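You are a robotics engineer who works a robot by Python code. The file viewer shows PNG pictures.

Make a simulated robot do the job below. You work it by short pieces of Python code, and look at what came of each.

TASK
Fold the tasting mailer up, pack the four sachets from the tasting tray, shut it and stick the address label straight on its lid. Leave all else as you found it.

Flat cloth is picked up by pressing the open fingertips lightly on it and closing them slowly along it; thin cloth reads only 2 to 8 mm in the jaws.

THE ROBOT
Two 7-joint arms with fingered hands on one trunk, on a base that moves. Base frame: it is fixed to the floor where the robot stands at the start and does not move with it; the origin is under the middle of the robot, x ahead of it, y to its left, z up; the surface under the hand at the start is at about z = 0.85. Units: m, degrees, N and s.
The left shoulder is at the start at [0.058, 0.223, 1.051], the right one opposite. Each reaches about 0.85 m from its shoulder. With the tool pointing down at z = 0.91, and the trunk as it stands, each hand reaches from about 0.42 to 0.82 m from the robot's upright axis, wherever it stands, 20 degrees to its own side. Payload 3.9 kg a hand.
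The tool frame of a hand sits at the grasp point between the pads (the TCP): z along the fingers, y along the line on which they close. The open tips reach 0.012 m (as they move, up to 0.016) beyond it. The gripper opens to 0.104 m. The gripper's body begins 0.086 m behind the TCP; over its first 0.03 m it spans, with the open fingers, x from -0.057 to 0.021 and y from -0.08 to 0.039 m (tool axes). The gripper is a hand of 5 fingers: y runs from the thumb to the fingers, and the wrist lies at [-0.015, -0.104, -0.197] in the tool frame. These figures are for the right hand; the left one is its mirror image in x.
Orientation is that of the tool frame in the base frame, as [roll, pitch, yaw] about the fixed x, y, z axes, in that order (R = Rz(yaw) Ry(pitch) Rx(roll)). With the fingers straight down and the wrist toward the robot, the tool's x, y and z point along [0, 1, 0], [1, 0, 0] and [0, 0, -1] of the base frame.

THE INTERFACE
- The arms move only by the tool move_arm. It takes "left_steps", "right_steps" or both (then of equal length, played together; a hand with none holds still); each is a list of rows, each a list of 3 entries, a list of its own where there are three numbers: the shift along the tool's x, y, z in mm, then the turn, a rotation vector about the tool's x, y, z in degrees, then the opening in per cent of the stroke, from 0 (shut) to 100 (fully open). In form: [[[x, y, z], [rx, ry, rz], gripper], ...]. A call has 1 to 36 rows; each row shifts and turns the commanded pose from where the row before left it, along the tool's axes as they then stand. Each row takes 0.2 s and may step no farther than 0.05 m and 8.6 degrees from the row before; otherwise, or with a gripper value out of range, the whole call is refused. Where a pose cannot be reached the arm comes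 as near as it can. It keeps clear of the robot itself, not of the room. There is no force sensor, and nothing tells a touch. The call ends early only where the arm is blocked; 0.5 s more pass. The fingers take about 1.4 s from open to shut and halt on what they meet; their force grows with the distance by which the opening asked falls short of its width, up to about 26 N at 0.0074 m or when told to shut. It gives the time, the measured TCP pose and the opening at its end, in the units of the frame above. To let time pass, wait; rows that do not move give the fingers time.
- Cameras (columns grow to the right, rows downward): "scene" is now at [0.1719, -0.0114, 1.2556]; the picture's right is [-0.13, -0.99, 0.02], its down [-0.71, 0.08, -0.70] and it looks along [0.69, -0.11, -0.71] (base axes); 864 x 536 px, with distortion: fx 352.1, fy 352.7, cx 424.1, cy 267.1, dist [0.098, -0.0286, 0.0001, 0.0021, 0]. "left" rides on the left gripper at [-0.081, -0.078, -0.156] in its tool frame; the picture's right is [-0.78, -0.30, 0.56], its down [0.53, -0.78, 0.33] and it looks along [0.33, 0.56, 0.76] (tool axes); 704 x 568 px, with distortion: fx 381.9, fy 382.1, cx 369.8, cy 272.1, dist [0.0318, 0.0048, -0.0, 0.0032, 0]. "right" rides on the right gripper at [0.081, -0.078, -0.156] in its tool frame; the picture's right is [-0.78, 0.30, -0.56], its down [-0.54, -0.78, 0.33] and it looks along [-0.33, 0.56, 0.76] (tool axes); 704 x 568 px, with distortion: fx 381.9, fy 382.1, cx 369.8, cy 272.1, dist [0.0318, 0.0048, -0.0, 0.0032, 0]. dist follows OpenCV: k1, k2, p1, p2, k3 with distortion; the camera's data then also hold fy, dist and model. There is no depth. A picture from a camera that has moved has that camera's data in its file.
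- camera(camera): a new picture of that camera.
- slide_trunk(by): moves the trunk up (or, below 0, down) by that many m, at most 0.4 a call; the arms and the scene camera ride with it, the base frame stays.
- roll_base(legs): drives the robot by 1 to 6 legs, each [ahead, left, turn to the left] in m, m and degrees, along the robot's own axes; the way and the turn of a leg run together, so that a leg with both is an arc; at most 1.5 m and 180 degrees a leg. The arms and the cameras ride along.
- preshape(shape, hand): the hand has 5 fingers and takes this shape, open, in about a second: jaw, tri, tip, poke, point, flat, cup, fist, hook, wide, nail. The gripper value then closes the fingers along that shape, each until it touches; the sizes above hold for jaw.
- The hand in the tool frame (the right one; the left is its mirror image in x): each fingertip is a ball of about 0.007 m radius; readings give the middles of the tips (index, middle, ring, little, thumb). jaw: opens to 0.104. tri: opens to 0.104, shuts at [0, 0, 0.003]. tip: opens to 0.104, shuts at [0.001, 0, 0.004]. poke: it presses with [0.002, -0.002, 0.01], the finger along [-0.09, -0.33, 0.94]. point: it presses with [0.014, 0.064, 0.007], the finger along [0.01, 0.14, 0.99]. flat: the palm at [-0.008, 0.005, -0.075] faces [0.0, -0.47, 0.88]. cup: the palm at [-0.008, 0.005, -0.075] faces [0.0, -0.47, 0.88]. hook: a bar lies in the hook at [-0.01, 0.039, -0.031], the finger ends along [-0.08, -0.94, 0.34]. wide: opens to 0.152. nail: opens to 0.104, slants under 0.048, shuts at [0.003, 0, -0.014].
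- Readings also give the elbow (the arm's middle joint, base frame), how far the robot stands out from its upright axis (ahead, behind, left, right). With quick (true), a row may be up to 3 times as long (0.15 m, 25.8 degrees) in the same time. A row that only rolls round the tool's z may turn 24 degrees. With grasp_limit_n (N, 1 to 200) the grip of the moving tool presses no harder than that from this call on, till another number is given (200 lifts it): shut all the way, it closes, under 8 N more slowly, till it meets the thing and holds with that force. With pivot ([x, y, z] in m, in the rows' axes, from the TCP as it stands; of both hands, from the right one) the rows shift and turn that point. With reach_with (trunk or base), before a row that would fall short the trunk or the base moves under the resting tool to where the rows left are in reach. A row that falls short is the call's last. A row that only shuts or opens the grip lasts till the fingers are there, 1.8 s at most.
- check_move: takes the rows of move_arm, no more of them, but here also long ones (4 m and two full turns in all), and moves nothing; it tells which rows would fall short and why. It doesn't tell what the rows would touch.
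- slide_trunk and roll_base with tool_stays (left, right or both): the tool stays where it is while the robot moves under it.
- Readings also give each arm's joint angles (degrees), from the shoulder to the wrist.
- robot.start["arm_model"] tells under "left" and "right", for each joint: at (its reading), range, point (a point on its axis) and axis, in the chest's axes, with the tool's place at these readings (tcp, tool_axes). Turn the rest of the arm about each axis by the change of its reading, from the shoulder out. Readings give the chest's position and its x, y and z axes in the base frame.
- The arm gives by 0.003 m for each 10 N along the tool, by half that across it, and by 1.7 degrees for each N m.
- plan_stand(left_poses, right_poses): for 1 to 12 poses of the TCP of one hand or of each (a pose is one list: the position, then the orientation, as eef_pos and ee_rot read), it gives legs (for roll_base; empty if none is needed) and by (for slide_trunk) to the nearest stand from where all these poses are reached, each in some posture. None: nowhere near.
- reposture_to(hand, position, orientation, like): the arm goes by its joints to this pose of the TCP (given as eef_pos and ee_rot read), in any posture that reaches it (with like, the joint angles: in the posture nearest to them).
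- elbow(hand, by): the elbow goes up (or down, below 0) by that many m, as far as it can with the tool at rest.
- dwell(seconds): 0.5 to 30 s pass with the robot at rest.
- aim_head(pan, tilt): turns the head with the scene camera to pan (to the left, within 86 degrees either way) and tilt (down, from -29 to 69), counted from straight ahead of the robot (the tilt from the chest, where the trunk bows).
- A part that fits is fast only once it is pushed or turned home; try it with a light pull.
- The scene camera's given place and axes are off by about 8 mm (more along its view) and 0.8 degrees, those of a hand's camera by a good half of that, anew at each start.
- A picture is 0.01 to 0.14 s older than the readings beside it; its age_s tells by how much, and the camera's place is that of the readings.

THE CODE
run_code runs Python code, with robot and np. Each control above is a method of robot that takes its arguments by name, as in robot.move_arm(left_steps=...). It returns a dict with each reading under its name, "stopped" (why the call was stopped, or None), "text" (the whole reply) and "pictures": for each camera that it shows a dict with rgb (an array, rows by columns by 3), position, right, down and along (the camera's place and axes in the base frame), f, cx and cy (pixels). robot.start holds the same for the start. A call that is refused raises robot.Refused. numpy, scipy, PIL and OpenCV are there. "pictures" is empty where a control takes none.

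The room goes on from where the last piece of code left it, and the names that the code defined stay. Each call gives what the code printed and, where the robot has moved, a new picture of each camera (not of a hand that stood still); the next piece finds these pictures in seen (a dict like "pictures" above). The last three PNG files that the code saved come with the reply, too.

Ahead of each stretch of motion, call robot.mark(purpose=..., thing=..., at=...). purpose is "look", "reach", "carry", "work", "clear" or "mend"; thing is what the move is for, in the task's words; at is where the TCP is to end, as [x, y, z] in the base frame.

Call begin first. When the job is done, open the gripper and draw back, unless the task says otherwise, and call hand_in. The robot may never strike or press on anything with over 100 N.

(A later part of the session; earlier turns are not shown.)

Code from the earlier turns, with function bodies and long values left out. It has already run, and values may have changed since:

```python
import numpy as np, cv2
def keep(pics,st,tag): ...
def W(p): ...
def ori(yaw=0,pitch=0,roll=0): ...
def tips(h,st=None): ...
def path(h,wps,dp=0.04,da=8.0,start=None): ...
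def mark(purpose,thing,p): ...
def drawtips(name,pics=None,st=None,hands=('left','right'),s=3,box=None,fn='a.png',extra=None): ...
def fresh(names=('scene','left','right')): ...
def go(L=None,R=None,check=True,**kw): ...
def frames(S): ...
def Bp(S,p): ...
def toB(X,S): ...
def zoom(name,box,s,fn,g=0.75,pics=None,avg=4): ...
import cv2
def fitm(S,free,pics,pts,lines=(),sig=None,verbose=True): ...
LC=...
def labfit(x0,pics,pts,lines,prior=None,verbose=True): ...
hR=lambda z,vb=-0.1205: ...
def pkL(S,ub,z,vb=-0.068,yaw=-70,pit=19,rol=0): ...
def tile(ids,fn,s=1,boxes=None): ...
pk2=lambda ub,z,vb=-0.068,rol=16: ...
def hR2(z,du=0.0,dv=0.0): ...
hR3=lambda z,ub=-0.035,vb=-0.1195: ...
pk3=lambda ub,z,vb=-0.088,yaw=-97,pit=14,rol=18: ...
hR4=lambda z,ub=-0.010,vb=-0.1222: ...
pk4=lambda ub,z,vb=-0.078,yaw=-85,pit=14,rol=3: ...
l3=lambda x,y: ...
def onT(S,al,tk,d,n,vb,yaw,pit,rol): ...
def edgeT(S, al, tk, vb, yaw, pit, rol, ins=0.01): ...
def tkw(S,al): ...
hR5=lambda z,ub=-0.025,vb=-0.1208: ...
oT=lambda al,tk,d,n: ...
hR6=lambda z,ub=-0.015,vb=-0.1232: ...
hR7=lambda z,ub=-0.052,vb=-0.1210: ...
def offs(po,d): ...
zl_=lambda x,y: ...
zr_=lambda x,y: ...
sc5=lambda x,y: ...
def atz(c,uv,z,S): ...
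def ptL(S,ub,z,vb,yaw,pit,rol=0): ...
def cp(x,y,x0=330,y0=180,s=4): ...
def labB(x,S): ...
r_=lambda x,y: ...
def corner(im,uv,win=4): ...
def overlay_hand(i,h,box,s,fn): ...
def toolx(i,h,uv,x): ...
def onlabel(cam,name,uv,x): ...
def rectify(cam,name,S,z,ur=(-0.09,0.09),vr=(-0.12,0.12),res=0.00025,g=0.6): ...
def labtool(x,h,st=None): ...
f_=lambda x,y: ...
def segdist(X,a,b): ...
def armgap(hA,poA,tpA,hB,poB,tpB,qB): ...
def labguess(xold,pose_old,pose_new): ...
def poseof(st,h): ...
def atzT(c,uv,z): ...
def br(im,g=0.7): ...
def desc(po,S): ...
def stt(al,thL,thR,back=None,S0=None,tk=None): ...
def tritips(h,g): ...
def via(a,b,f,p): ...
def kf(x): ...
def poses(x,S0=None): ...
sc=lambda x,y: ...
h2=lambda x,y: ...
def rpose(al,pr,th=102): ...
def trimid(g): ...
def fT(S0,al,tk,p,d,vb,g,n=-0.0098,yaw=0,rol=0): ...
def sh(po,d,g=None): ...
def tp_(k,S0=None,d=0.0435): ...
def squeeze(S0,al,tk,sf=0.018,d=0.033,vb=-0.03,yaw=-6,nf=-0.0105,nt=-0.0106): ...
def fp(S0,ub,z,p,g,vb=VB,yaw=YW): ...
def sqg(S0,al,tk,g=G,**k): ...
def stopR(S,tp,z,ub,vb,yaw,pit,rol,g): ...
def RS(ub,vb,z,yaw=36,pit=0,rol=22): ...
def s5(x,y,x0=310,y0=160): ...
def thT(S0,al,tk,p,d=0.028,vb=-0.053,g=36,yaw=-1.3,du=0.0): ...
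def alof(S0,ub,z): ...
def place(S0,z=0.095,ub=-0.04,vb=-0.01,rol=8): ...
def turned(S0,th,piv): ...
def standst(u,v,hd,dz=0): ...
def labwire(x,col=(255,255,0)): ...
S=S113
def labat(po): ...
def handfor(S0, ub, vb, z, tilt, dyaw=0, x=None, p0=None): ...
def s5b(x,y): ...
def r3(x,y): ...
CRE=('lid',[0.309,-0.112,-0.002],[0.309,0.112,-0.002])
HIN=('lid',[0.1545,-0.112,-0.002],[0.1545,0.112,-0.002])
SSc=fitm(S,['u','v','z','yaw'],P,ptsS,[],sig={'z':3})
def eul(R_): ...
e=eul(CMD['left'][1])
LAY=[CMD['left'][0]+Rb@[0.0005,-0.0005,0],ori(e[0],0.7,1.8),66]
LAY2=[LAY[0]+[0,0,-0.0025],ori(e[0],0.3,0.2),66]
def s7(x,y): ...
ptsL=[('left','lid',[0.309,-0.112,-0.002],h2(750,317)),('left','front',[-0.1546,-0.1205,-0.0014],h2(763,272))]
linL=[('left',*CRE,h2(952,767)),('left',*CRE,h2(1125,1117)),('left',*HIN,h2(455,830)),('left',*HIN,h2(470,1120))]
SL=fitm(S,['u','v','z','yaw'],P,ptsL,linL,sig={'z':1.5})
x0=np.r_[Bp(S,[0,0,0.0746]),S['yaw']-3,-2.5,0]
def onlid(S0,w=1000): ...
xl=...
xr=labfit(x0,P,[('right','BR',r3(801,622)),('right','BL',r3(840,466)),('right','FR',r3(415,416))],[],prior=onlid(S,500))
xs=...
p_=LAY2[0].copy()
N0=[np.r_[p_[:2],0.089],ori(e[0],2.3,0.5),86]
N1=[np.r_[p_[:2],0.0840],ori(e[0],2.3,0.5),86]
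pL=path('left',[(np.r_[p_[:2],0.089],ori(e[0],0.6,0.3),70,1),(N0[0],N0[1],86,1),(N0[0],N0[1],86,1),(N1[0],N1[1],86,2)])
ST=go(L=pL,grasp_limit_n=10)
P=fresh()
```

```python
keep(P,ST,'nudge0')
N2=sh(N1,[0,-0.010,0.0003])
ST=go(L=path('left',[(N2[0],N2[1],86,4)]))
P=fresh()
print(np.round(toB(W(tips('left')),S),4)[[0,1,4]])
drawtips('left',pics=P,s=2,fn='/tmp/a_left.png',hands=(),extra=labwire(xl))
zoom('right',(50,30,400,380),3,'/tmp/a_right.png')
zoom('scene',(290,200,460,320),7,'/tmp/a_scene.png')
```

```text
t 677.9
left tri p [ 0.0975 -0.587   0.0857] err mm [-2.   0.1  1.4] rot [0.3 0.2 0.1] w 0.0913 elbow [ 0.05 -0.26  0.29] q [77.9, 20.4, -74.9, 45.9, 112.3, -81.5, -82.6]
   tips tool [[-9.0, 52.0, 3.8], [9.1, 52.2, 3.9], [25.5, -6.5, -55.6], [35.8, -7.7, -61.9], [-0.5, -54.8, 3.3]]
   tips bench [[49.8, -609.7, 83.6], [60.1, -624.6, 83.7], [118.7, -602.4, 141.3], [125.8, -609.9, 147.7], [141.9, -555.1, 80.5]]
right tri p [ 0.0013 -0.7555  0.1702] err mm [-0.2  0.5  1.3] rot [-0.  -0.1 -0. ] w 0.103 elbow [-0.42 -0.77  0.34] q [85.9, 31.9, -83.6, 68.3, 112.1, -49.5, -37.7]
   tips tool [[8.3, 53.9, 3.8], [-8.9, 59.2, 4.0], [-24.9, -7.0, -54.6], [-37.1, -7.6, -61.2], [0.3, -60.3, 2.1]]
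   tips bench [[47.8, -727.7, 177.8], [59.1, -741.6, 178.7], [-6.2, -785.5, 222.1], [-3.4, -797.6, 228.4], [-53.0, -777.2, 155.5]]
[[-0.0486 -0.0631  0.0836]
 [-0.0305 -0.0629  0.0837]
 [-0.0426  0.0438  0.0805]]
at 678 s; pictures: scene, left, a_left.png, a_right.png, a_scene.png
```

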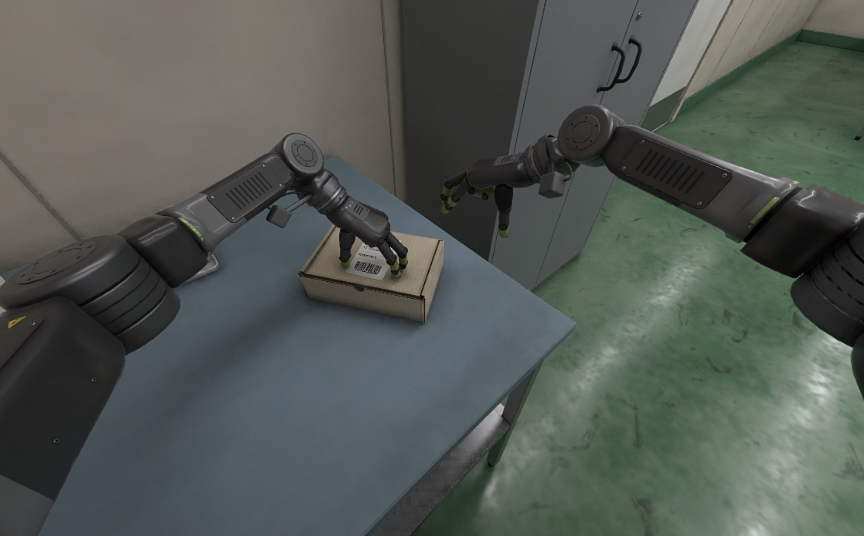

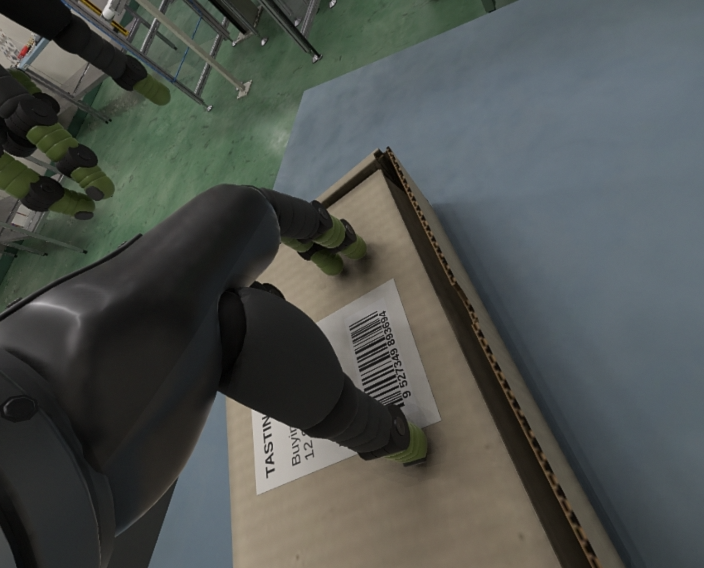

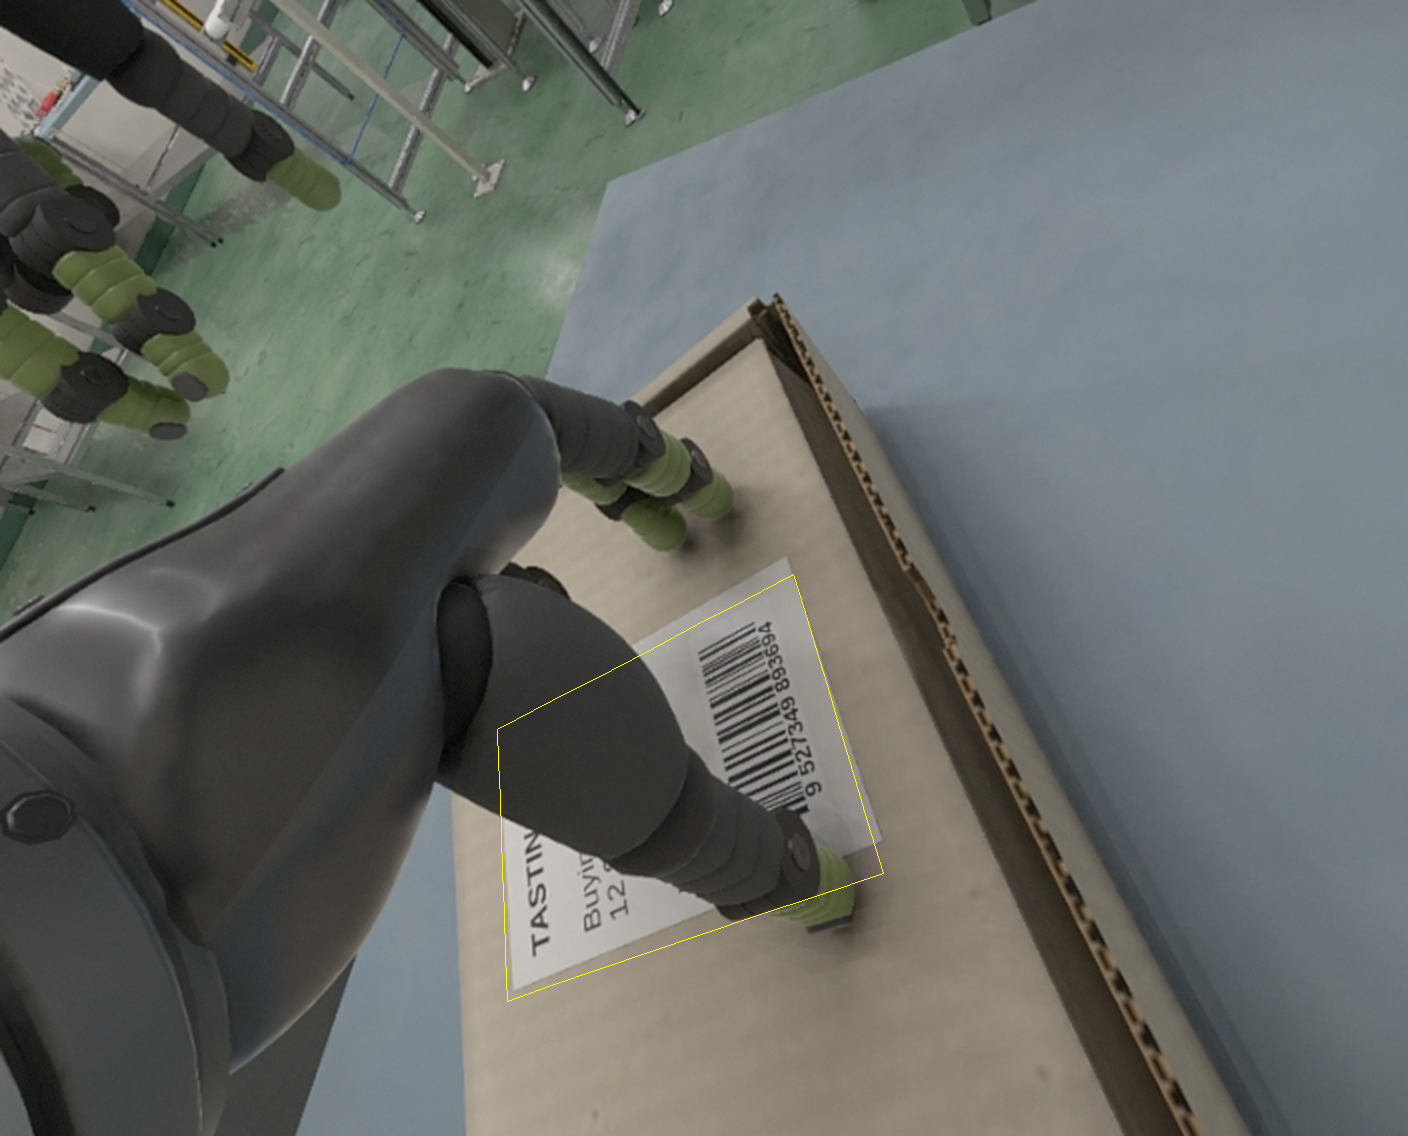

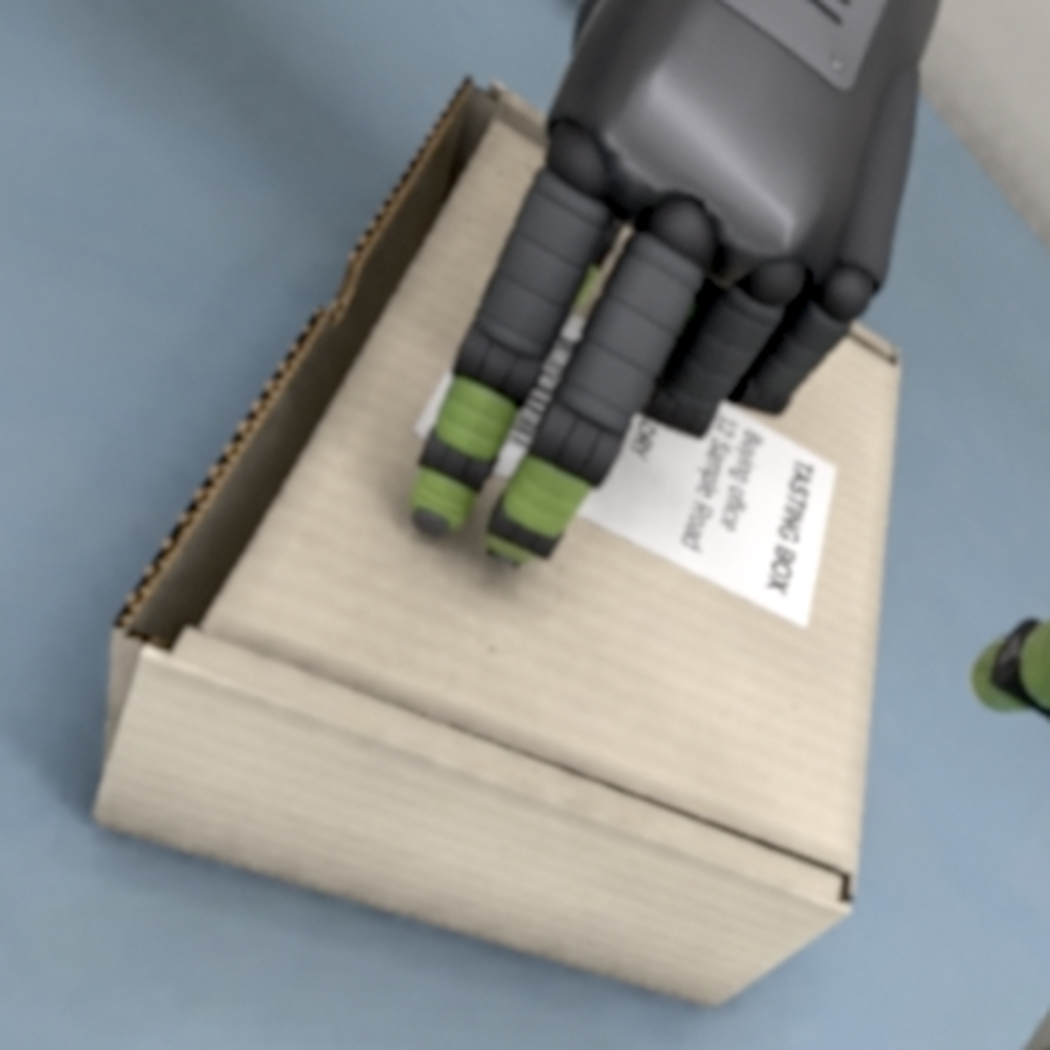

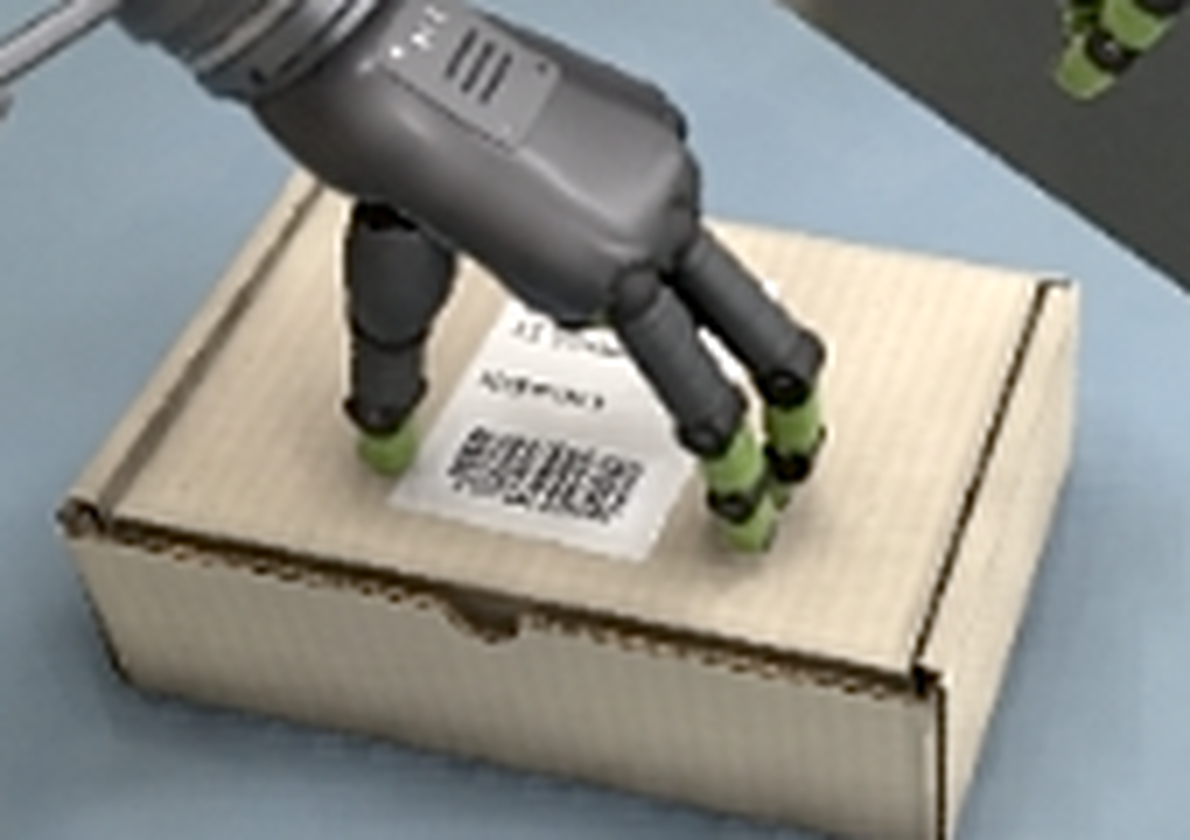

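```python
keep(P,ST,'nudge1')
ptsL=[('left','lid',[0.309,-0.112,-0.002],h2(761,338)),('left','front',[-0.1546,-0.1205,-0.0014],h2(776,294))]
linL=[('left',*CRE,h2(965,780)),('left',*CRE,h2(1128,1117)),('left',*HIN,h2(453,830)),('left',*HIN,h2(466,1120))]
SL2=fitm(SL,['u','v','z','yaw'],P,ptsL,linL,sig={'z':1.5,'u':2,'v':2})
xl2=labfit(xl,P,[('left','FR',h2(786,558)),('left','FL',h2(882,839)),('left','BL',h2(514,989))],[('left','FR','BR',h2(636,644)),('left','BL','BR',h2(503,830))],prior=onlid(SL2,500))
xr2=labfit(xr,P,[('right','BR',r3(807,627)),('right','BL',r3(836,467)),('right','FR',r3(414,432))],[],prior=onlid(S,500))
xs2=labfit(xs,P,[('scene','FL',s7(389,500)),('scene','FR',s7(645,563))],[('scene','FL','BL',s7(505,300))],prior=onlid(SSc,500))
print(xl2[3]-SL2['yaw'],xr2[3]-S['yaw'],xs2[3]-SSc['yaw']); print(labB(xl2,SL2)); print(labB(xr2,S))
```

```text
[0.7, 0.4, -1.6, -0.1, 0.7, -0.9, -0.3, -0.0]
{'u': (0.1267, 1.2), 'v': (-0.6134, 1.2), 'z': (-0.0007, 1.0), 'yaw': (-55.7, 0.4)}
[  0.1278  -0.6138   0.0731 -58.1193  -1.9884  -0.2905] [ 0.1 -0.4  0.1  0.1 -0.4  0.2 -0.1 -0.1  0.2 -0.   0.7  0.5] sd [3.000e-04 6.000e-04 7.000e-04 2.859e-01 4.937e-01 7.264e-01]
[ 1.29900e-01 -6.14900e-01  7.49000e-02 -5.81839e+01 -2.35340e+00
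 -1.18000e-02] [-0.1 -0.1  0.1  0.1  0.   0.1 -0.  -0.1  0.1  0. ] sd [1.200e-03 6.000e-04 9.000e-04 6.986e-01 7.343e-01 9.841e-01]
[  0.128   -0.6131   0.0771 -57.9426  -2.5599   0.5143] [-0.1  0.3 -0.1 -0.4 -0.3 -0.1  0.2 -0.2  0.1] sd [1.9000e-03 1.7000e-03 1.0000e-03 1.5617e+00 9.9860e-01 1.3524e+00]
-2.4284972569326726 -2.045193585677602 -2.0626118538594227
{'FL': [-53.9, 40.5, 71.0], 'FR': [-57.1, -34.4, 71.3], 'BL': [59.0, 35.8, 74.9], 'BR': [55.8, -39.2, 75.3], 'cTR': [-22.7, -22.8, 72.4], 'cBR': [-41.6, -22.1, 71.8], 'cTL': [-20.0, 26.9, 72.2], 'cBL': [-39.2, 28.4, 71.5]}
{'FL': [-54.8, 40.0, 72.6], 'FR': [-57.5, -35.0, 72.6], 'BL': [58.1, 36.0, 77.2], 'BR': [55.4, -39.0, 77.2], 'cTR': [-23.2, -23.2, 74.0], 'cBR': [-42.1, -22.5, 73.2], 'cTL': [-20.8, 26.6, 74.0], 'cBL': [-40.0, 27.9, 73.2]}
at 678 s; pictures: none, as the robot has not moved
```

```python
N3=sh(N2,[0,-0.0055,0.0])
ST=go(L=path('left',[(N3[0],N3[1],86,3)]))
P=fresh()
print(np.round(toB(W(tips('left')),S),4)[[0,1,4]])
drawtips('left',pics=P,s=2,fn='/tmp/a_left.png',hands=(),extra=labwire(xl2))
zoom('right',(50,30,400,380),3,'/tmp/a_right.png')
zoom('scene',(290,200,460,320),7,'/tmp/a_scene.png')
```

```text
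t 679.0
left tri p [ 0.0939 -0.5897  0.0863] err mm [-1.1  0.4  2. ] rot [0.2 0.2 0.2] w 0.0855 elbow [ 0.05 -0.26  0.29] q [77.7, 20.3, -74.7, 46.8, 112.2, -81.2, -81.9]
   tips tool [[-9.0, 52.0, 3.8], [9.1, 52.2, 3.9], [25.5, -6.5, -55.6], [35.8, -7.7, -61.9], [0.8, -50.9, 2.6]]
   tips bench [[46.1, -612.4, 84.3], [56.3, -627.3, 84.4], [115.1, -605.1, 141.9], [122.2, -612.7, 148.3], [135.9, -561.2, 81.8]]
right tri p [ 0.0014 -0.7556  0.1701] err mm [-0.1  0.4  1.2] rot [-0.  -0.1 -0. ] w 0.103 elbow [-0.42 -0.77  0.34] q [85.9, 31.8, -83.6, 68.3, 112.1, -49.5, -37.6]
   tips tool [[8.3, 53.9, 3.8], [-8.9, 59.2, 4.0], [-24.9, -7.0, -54.6], [-37.1, -7.6, -61.2], [0.3, -60.3, 2.1]]
   tips bench [[47.8, -727.8, 177.7], [59.1, -741.7, 178.6], [-6.2, -785.6, 222.0], [-3.4, -797.7, 228.3], [-53.0, -777.3, 155.4]]
[[-0.0484 -0.0677  0.0843]
 [-0.0303 -0.0675  0.0844]
 [-0.0409  0.0354  0.0818]]
at 679 s; pictures: scene, left, a_left.png, a_right.png, a_scene.png
```

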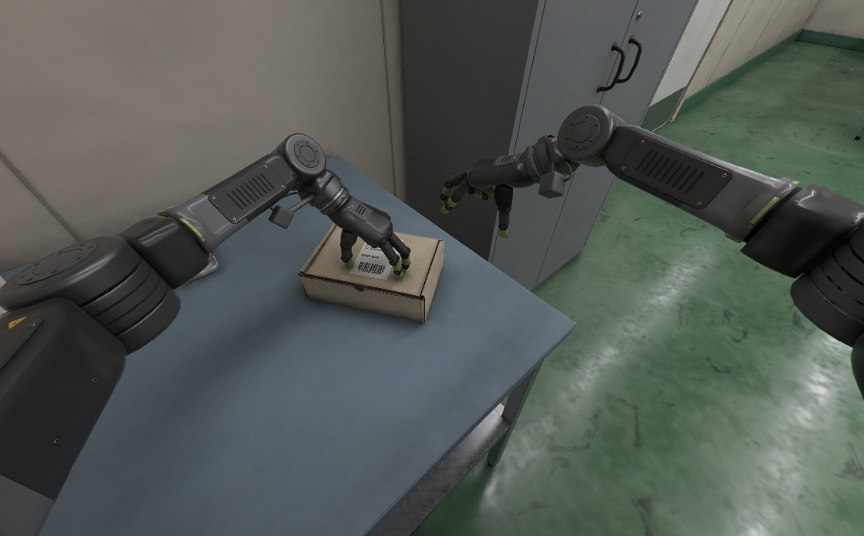

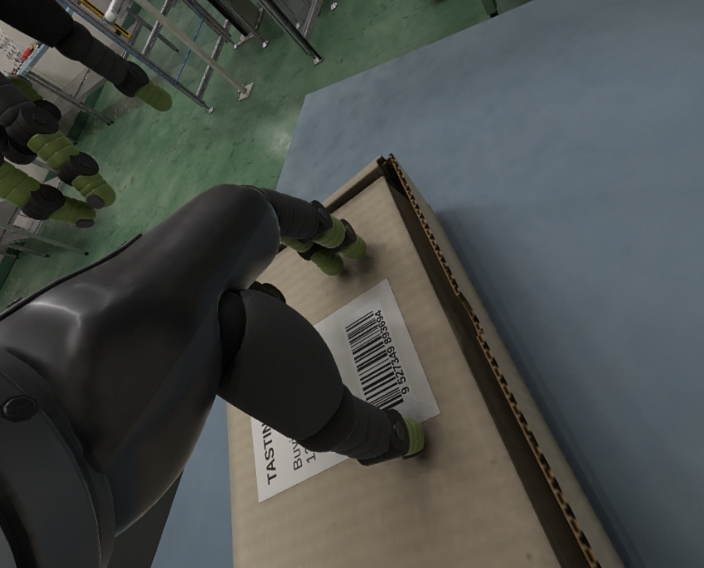

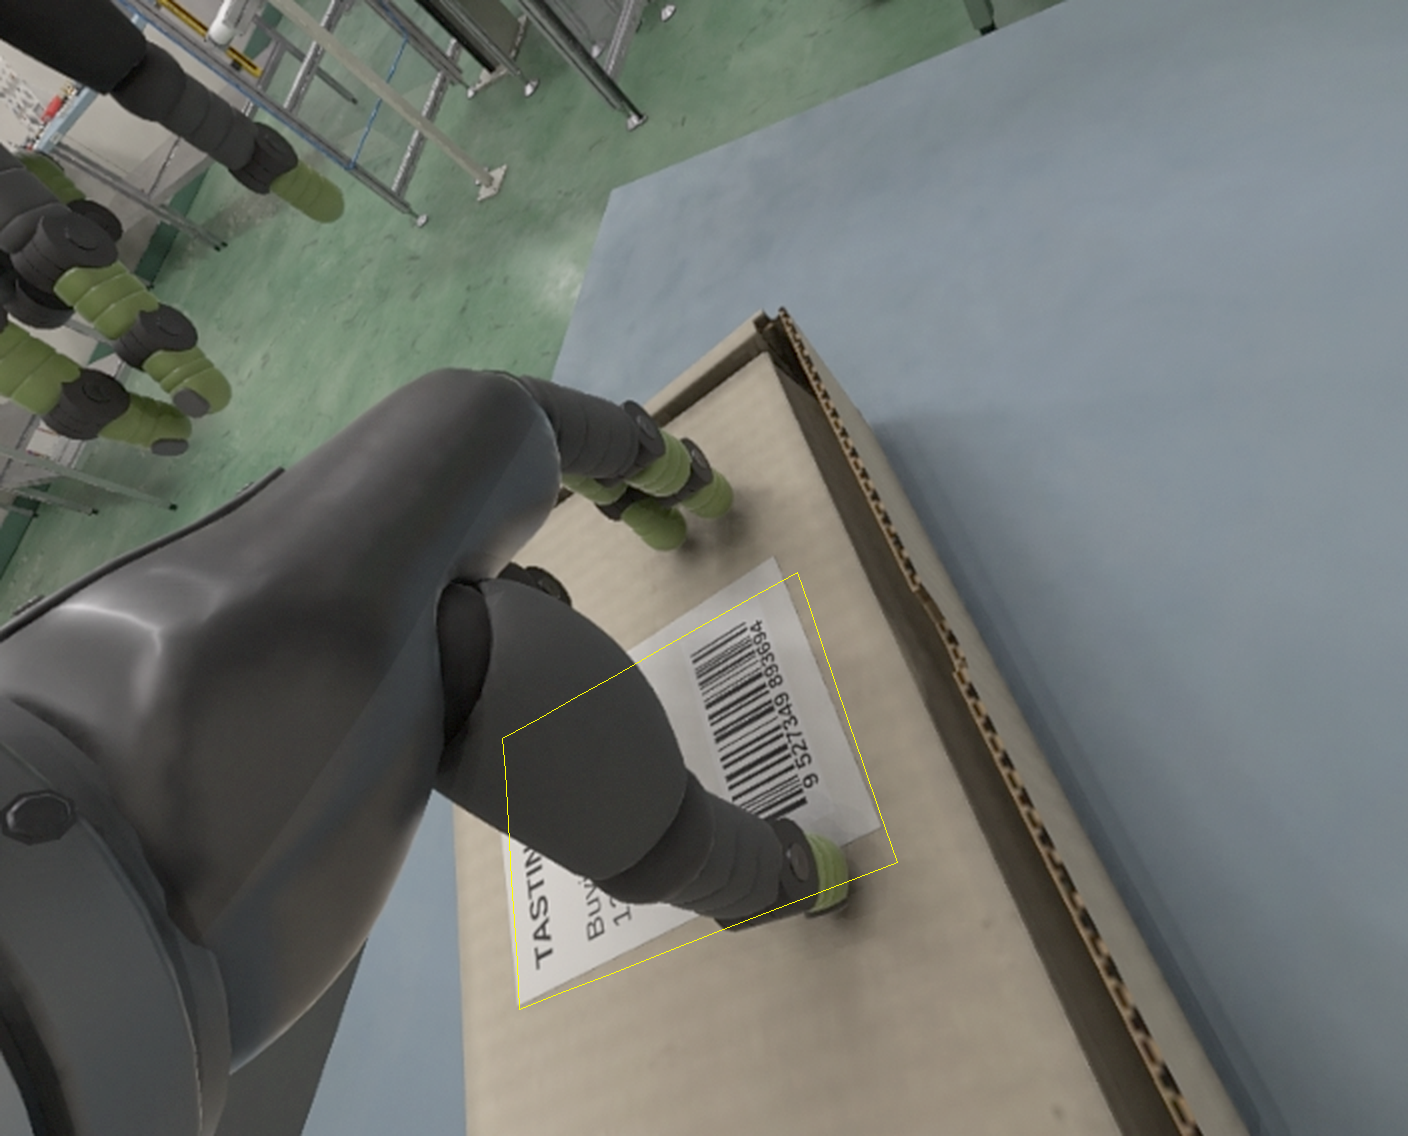

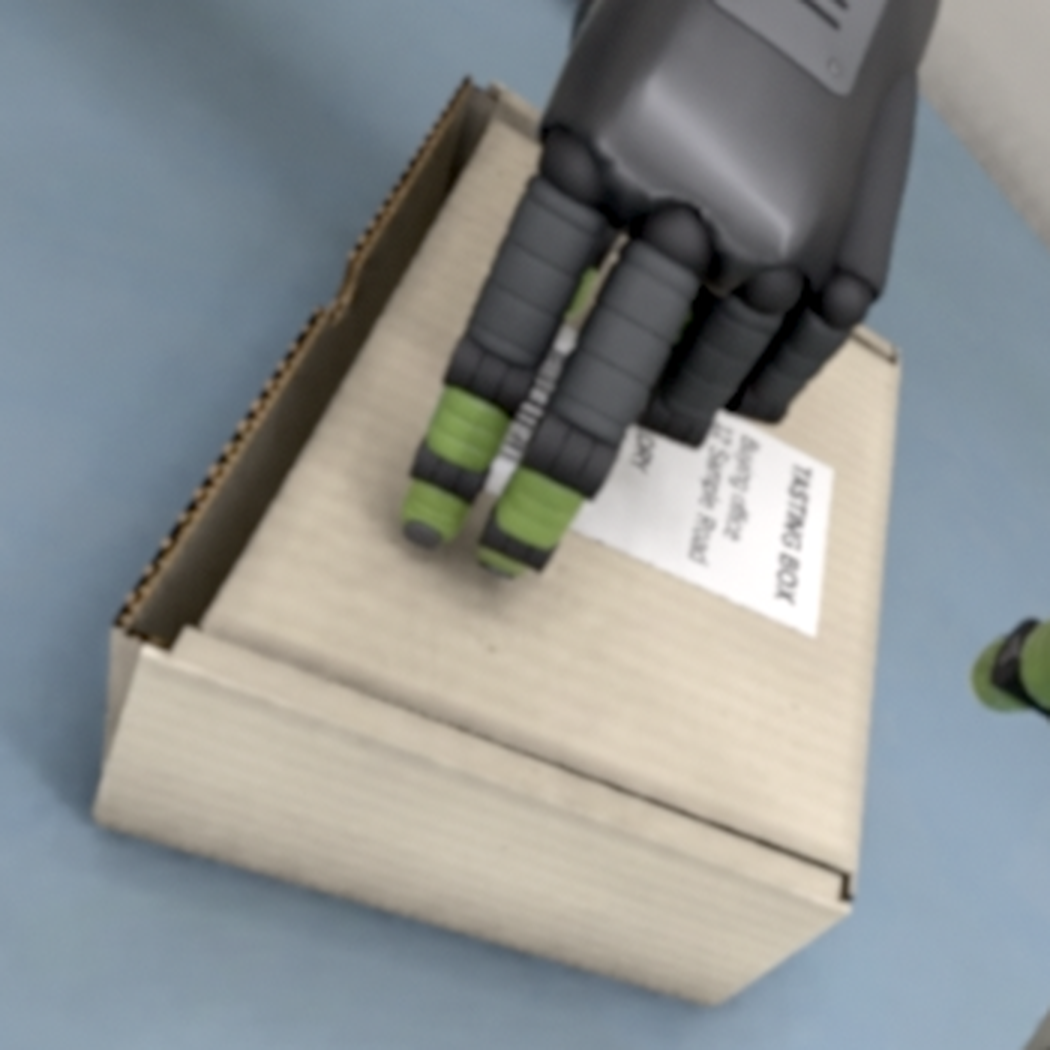

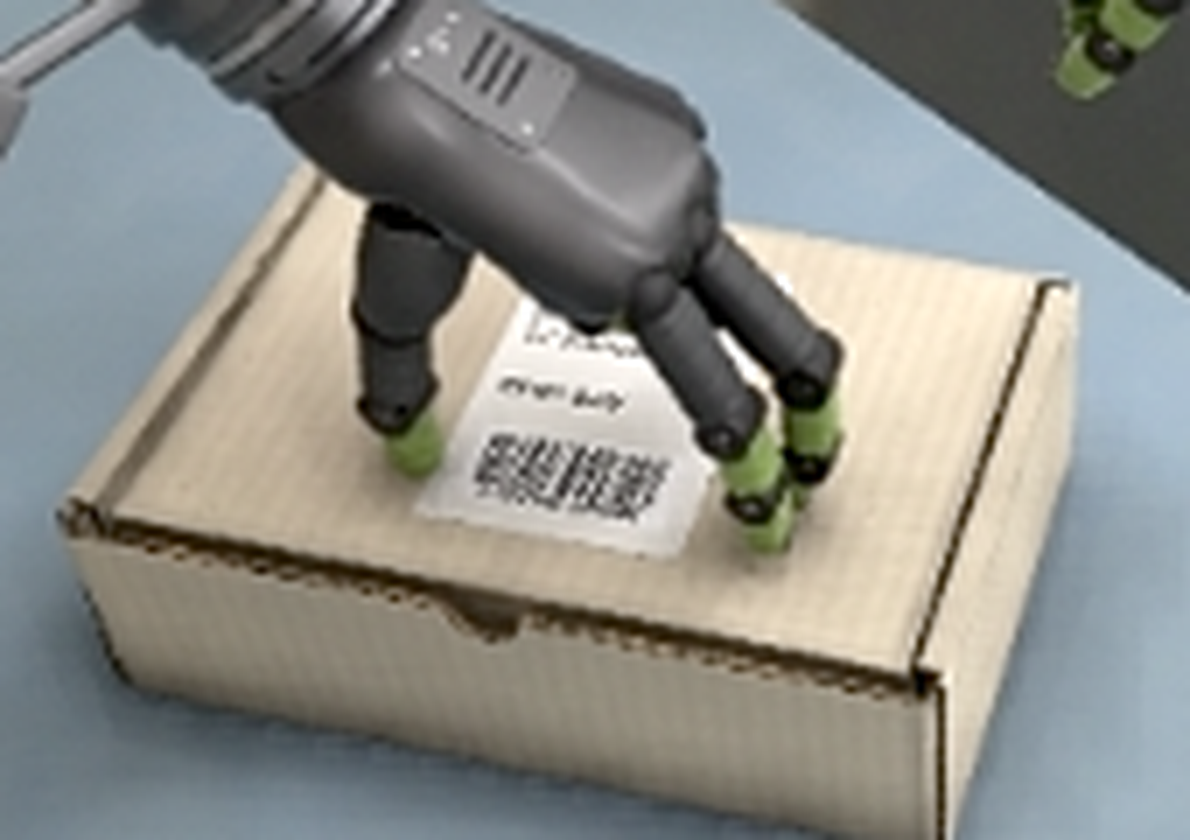

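```python
keep(P,ST,'nudge2')
ptsL=[('left','lid',[0.309,-0.112,-0.002],h2(766,351)),('left','front',[-0.1546,-0.1205,-0.0014],h2(782,309))]
linL=[('left',*CRE,h2(967,780)),('left',*CRE,h2(1130,1117)),('left',*HIN,h2(454,830)),('left',*HIN,h2(467,1120))]
SL3=fitm(SL2,['u','v','z','yaw'],P,ptsL,linL,sig={'z':1.5,'u':2,'v':2})
xl3=labfit(xl2,P,[('left','FR',h2(774,558)),('left','FL',h2(879,827)),('left','BL',h2(518,1005))],[('left','FR','BR',h2(630,648)),('left','BL','BR',h2(501,835))],prior=onlid(SL3,500))
xr3=labfit(xr2,P,[('right','BR',r3(814,635)),('right','BL',r3(833,471))],[('right','FR','BR',r3(580,530)),('right','FL','BL',r3(725,413))],prior=onlid(S,500))
xs3=labfit(xs2,P,[('scene','FL',s7(415,509)),('scene','FR',s7(677,558))],[('scene','FL','BL',s7(520,305))],prior=onlid(SSc,500))
print(xl3[3]-SL3['yaw'],xr3[3]-S['yaw'],xs3[3]-SSc['yaw']); print(labB(xl3,SL3)); print(labB(xr3,S))
```

```text
[1.4, 0.7, -1.4, -0.8, 0.7, -0.4, 0.2, 0.4]
{'u': (0.1272, 1.2), 'v': (-0.6141, 1.1), 'z': (-0.0004, 1.0), 'yaw': (-55.4, 0.4)}
[  0.1254  -0.6185   0.0739 -54.9803  -1.6586  -0.5892] [-0.4 -0.4  0.4 -0.  -0.5 -0.3  0.9  0.2 -0.1 -0.4  0.8  0.4] sd [3.000e-04 6.000e-04 7.000e-04 2.911e-01 4.920e-01 7.038e-01]
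[  0.1264  -0.6183   0.0749 -55.5899  -2.4242  -0.3785] [-0.1  0.1  0.1 -0.2  0.  -0.   0.1 -0.1  0.2 -0.1] sd [1.500e-03 7.000e-04 1.000e-03 8.968e-01 8.639e-01 8.164e-01]
[  0.124   -0.6173   0.0771 -55.3096  -2.4855   0.0562] [ 0.   0.1 -0.  -0.1 -0.  -0.   0.  -0.   0. ] sd [1.9000e-03 1.7000e-03 1.0000e-03 1.5476e+00 1.0015e+00 1.3551e+00]
0.4562561516879384 0.5487373522359178 0.5704180515315898
{'FL': [-54.2, 33.1, 71.9], 'FR': [-53.6, -42.0, 72.7], 'BL': [58.8, 34.0, 75.2], 'BR': [59.4, -41.1, 75.9], 'cTR': [-19.8, -28.7, 73.5], 'cBR': [-38.7, -28.9, 73.0], 'cTL': [-19.6, 21.1, 73.0], 'cBL': [-38.9, 21.6, 72.5]}
{'FL': [-55.6, 32.6, 72.2], 'FR': [-54.9, -42.4, 72.7], 'BL': [57.4, 33.7, 77.0], 'BR': [58.1, -41.3, 77.5], 'cTR': [-21.2, -29.0, 74.1], 'cBR': [-40.0, -29.3, 73.3], 'cTL': [-21.0, 20.8, 73.8], 'cBL': [-40.3, 21.2, 72.9]}
at 679 s; pictures: none, as the robot has not moved
```

```python
RP=ori(e[0],1.0,2.5)
def PRS(ub,z,g=30,vb=-0.004): return [Bp(S,[ub,vb,0])*[1,1,0]+[0,0,z],RP,g]
mark('work','address label (press on)',PRS(0.002,0.0855)[0])
a=sh(N3,[0,0.002,0.008]); b=PRS(-0.01,0.101); c=PRS(0.002,0.094); d=PRS(0.002,0.0857)
pL=path('left',[(a[0],a[1],86,1),(b[0],b[1],50,2),(c[0],c[1],30,2),(c[0],c[1],30,1),(PRS(0.002,0.089)[0],RP,30,1),(d[0],d[1],30,2)])
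ST=go(L=pL)
P=fresh()
print(np.round(toB(W(tips('left')),S),4)[[0,1,4]])
drawtips('left',pics=P,s=2,fn='/tmp/a_left.png',hands=(),extra=labwire(xl3))
zoom('right',(50,30,400,380),3,'/tmp/a_right.png')
zoom('scene',(290,200,460,320),7,'/tmp/a_scene.png')
```

```text
t 681.4
left tri p [ 0.1252 -0.6192  0.0893] err mm [-1.8 -0.5  3.6] rot [0.1 0.1 0.3] w 0.0306 elbow [ 0.   -0.34  0.32] q [82.9, 3.8, -75.2, 11.5, 112.5, -87.3, -99.4]
   tips tool [[-8.9, 23.1, 3.6], [9.3, 22.1, 3.9], [25.5, -6.5, -55.6], [36.7, -7.7, -62.3], [-0.1, -23.5, 3.2]]
   tips bench [[101.3, -625.4, 85.7], [112.5, -639.7, 86.2], [144.5, -633.8, 145.9], [151.8, -642.0, 153.1], [144.5, -605.8, 85.7]]
right tri p [ 0.0009 -0.7557  0.1702] err mm [-0.6  0.3  1.3] rot [-0.  -0.1 -0. ] w 0.103 elbow [-0.42 -0.77  0.34] q [85.8, 31.8, -83.6, 68.2, 112.1, -49.5, -37.7]
   tips tool [[8.3, 53.9, 3.8], [-8.9, 59.2, 4.0], [-24.9, -7.0, -54.6], [-37.1, -7.6, -61.2], [0.3, -60.3, 2.1]]
   tips bench [[47.3, -727.9, 177.8], [58.6, -741.8, 178.7], [-6.7, -785.7, 222.1], [-3.9, -797.8, 228.4], [-53.5, -777.4, 155.5]]
[[-0.0069 -0.0291  0.0857]
 [ 0.0113 -0.0277  0.0862]
 [ 0.0009  0.0177  0.0857]]
at 681 s; pictures: scene, left, a_left.png, a_right.png, a_scene.png
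```

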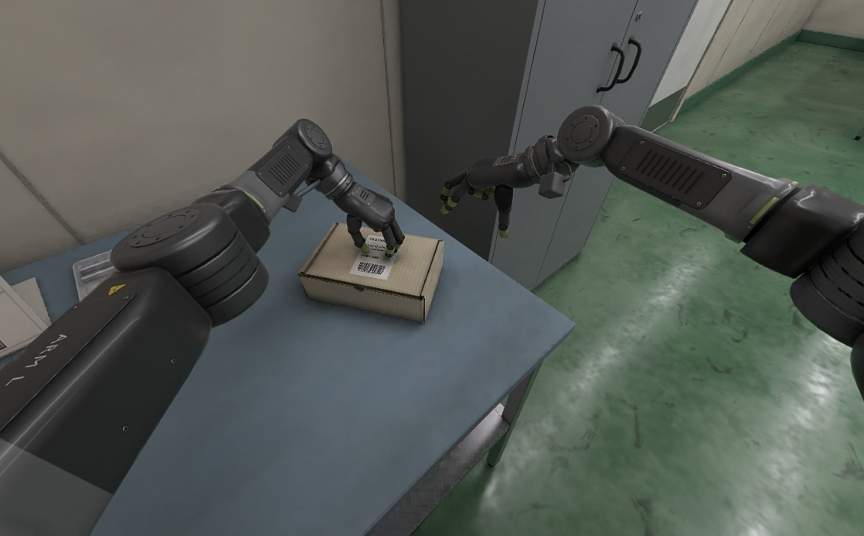

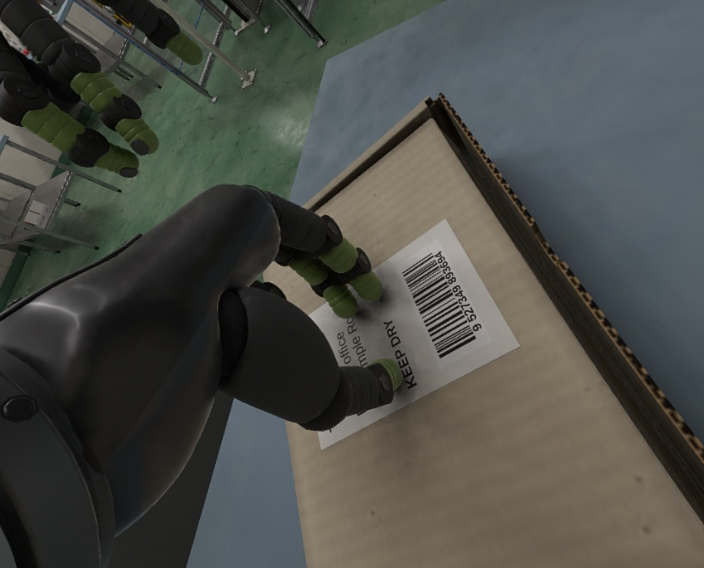

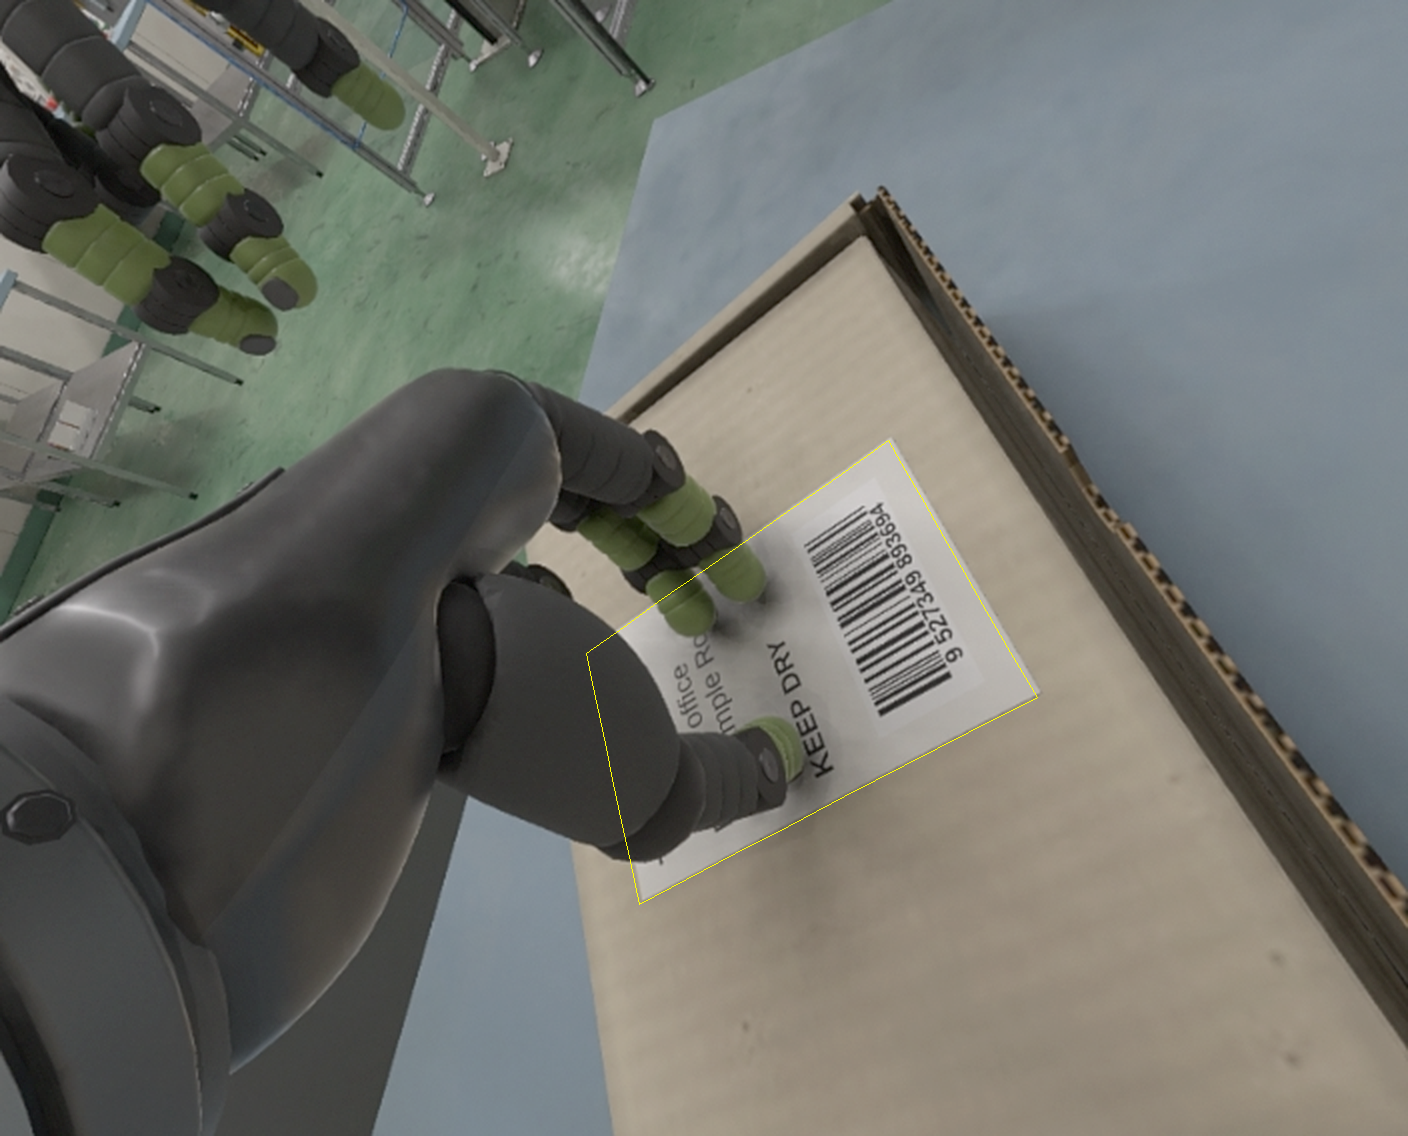

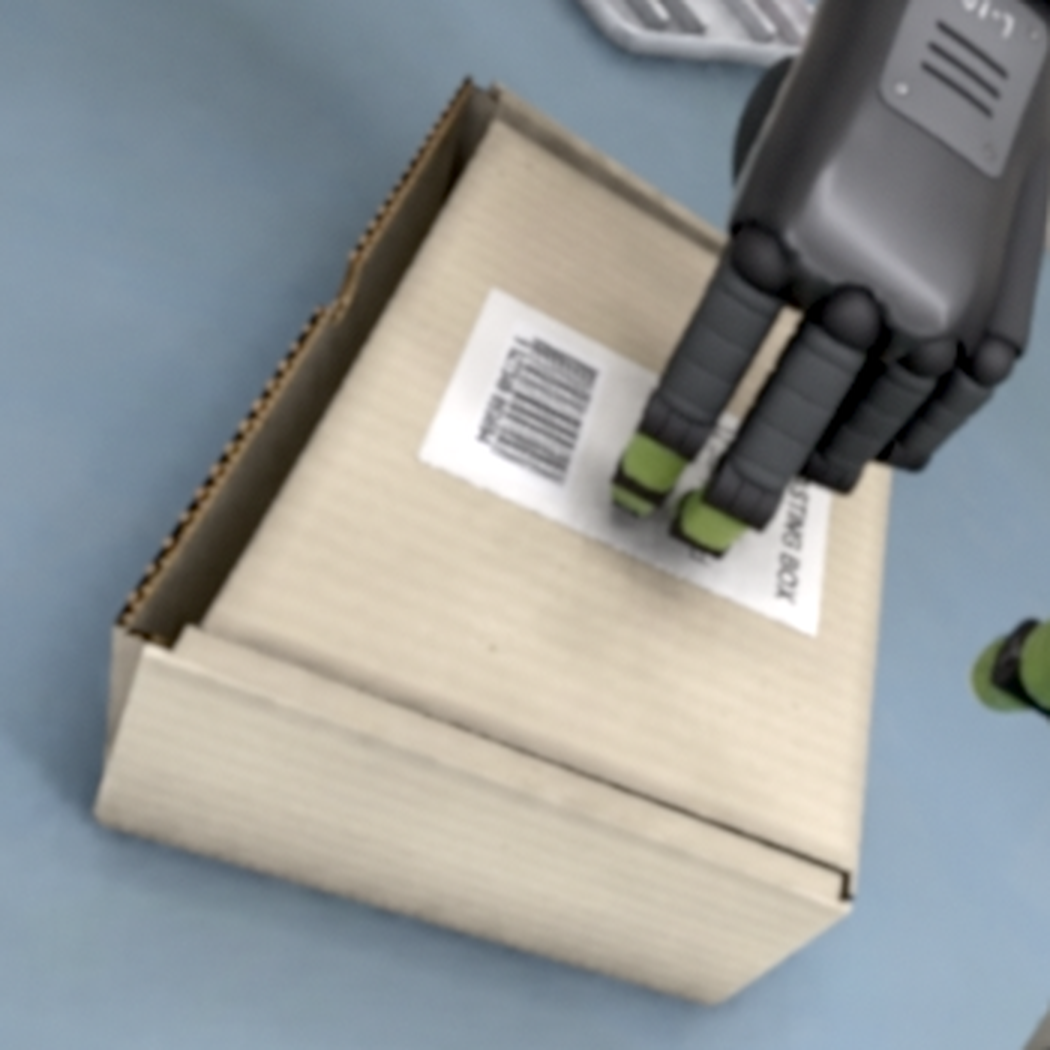

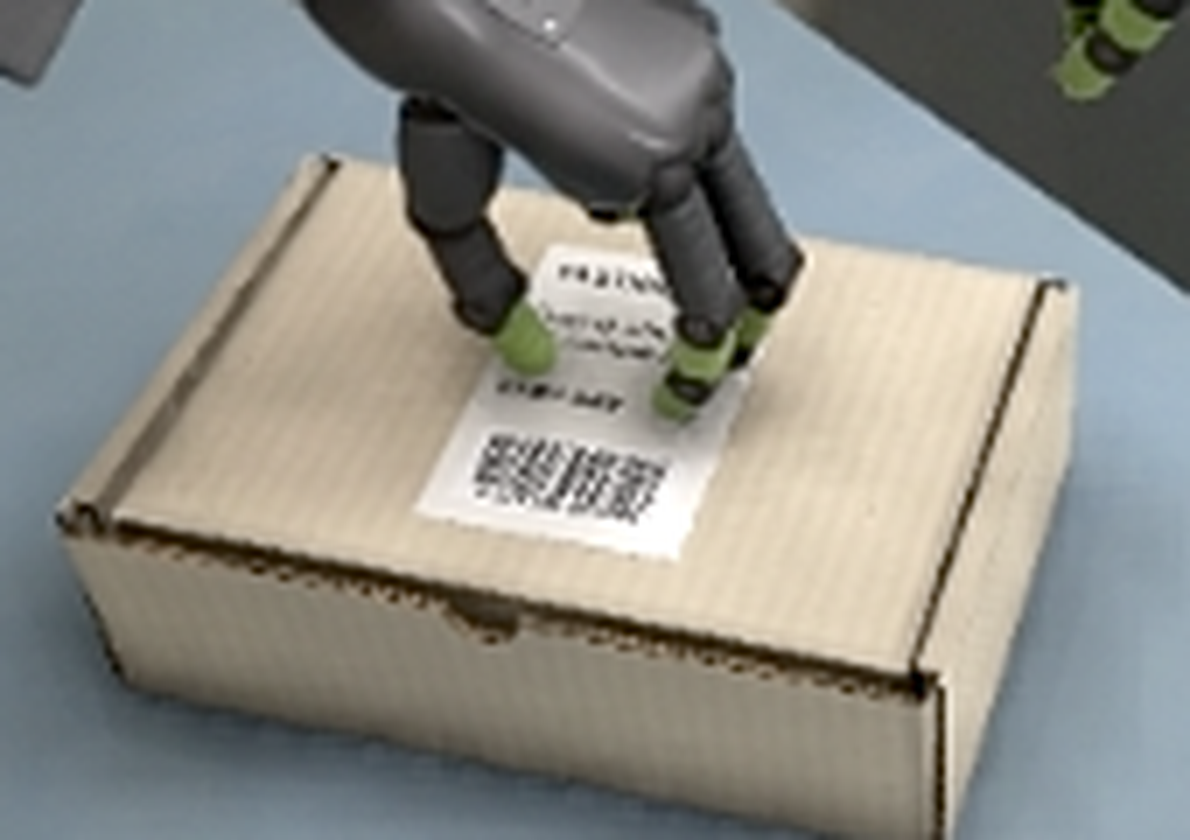

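```python
keep(P,ST,'press0')
def avgpic(n,k=4): return np.mean([robot.camera(camera=n)['pictures'][n]['rgb'].astype(np.float32).mean(2) for _ in range(k)],0)
A0={n:avgpic(n) for n in('left','right')}
def flow(a,b,pts,w=21):
    u8=lambda i:np.clip(i,0,255).astype(np.uint8)
    p0=np.array(pts,np.float32).reshape(-1,1,2); p1,s_,_=cv2.calcOpticalFlowPyrLK(u8(a),u8(b*a.mean()/b.mean()),p0,None,winSize=(w,w),maxLevel=2)
    return np.round((p1-p0).reshape(-1,2),2).tolist()
d=PRS(0.002,0.0842)
ST=go(L=path('left',[(d[0],d[1],30,2),(d[0],d[1],30,2)]))
P=fresh(); A1={n:avgpic(n) for n in('left','right')}
print(np.round(toB(W(tips('left')),S),4)[[0,1,4]])
print('left cam: barcode, corner, lid corner, wall',flow(A0['left'],A1['left'],[(440,305),(519,346),(432,118),(440,96)]))
print('right cam: barcode, knuckle, index, lid corner, wall',flow(A0['right'],A1['right'],[r3(540,400),r3(765,262),r3(650,470),r3(495,124),r3(468,80)],w=15))
drawtips('left',pics=P,s=3,box=(280,180,560,470),fn='/tmp/a_left.png',hands=())
zoom('scene',(290,200,460,320),7,'/tmp/a_scene.png')
```

```text
t 682.4
left tri p [ 0.1259 -0.6199  0.088 ] err mm [-1.1 -1.2  3.8] rot [0.2 0.1 0.2] w 0.0317 elbow [ 0.   -0.35  0.32] q [83.8, 3.4, -80.9, 10.4, 118.1, -87.2, -99.9]
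   tips tool [[-8.9, 23.1, 3.6], [9.3, 22.1, 3.9], [25.5, -6.5, -55.6], [36.1, -8.1, -61.5], [-0.6, -23.9, 2.9]]
   tips bench [[102.0, -626.1, 84.3], [113.3, -640.4, 84.8], [145.1, -634.5, 144.6], [152.4, -642.0, 151.0], [145.2, -605.8, 84.7]]
right tri p [ 0.001  -0.7556  0.1706] err mm [-0.6  0.3  1.7] rot [-0.  -0.1 -0. ] w 0.103 elbow [-0.43 -0.77  0.34] q [86.1, 31.8, -83.6, 68.3, 112.1, -49.7, -37.5]
   tips tool [[8.3, 53.9, 3.8], [-8.9, 59.2, 4.0], [-24.9, -7.0, -54.6], [-37.1, -7.6, -61.2], [0.3, -60.3, 2.1]]
   tips bench [[47.4, -727.8, 178.2], [58.7, -741.8, 179.1], [-6.6, -785.7, 222.5], [-3.8, -797.7, 228.8], [-53.4, -777.4, 155.9]]
[[-0.0059 -0.0289  0.0843]
 [ 0.0123 -0.0275  0.0848]
 [ 0.0014  0.0182  0.0847]]
left cam: barcode, corner, lid corner, wall [[1.4900000095367432, 0.009999999776482582], [1.9199999570846558, 0.46000000834465027], [1.059999942779541, -0.6499999761581421], [1.0, -0.7900000214576721]]
right cam: barcode, knuckle, index, lid corner, wall [[-0.9200000166893005, 0.07999999821186066], [0.15000000596046448, 1.9800000190734863], [0.41999998688697815, 1.6699999570846558], [-0.4000000059604645, 0.4099999964237213], [-0.23000000417232513, 0.33000001311302185]]
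at 682 s; pictures: scene, a_left.png, a_scene.png
```

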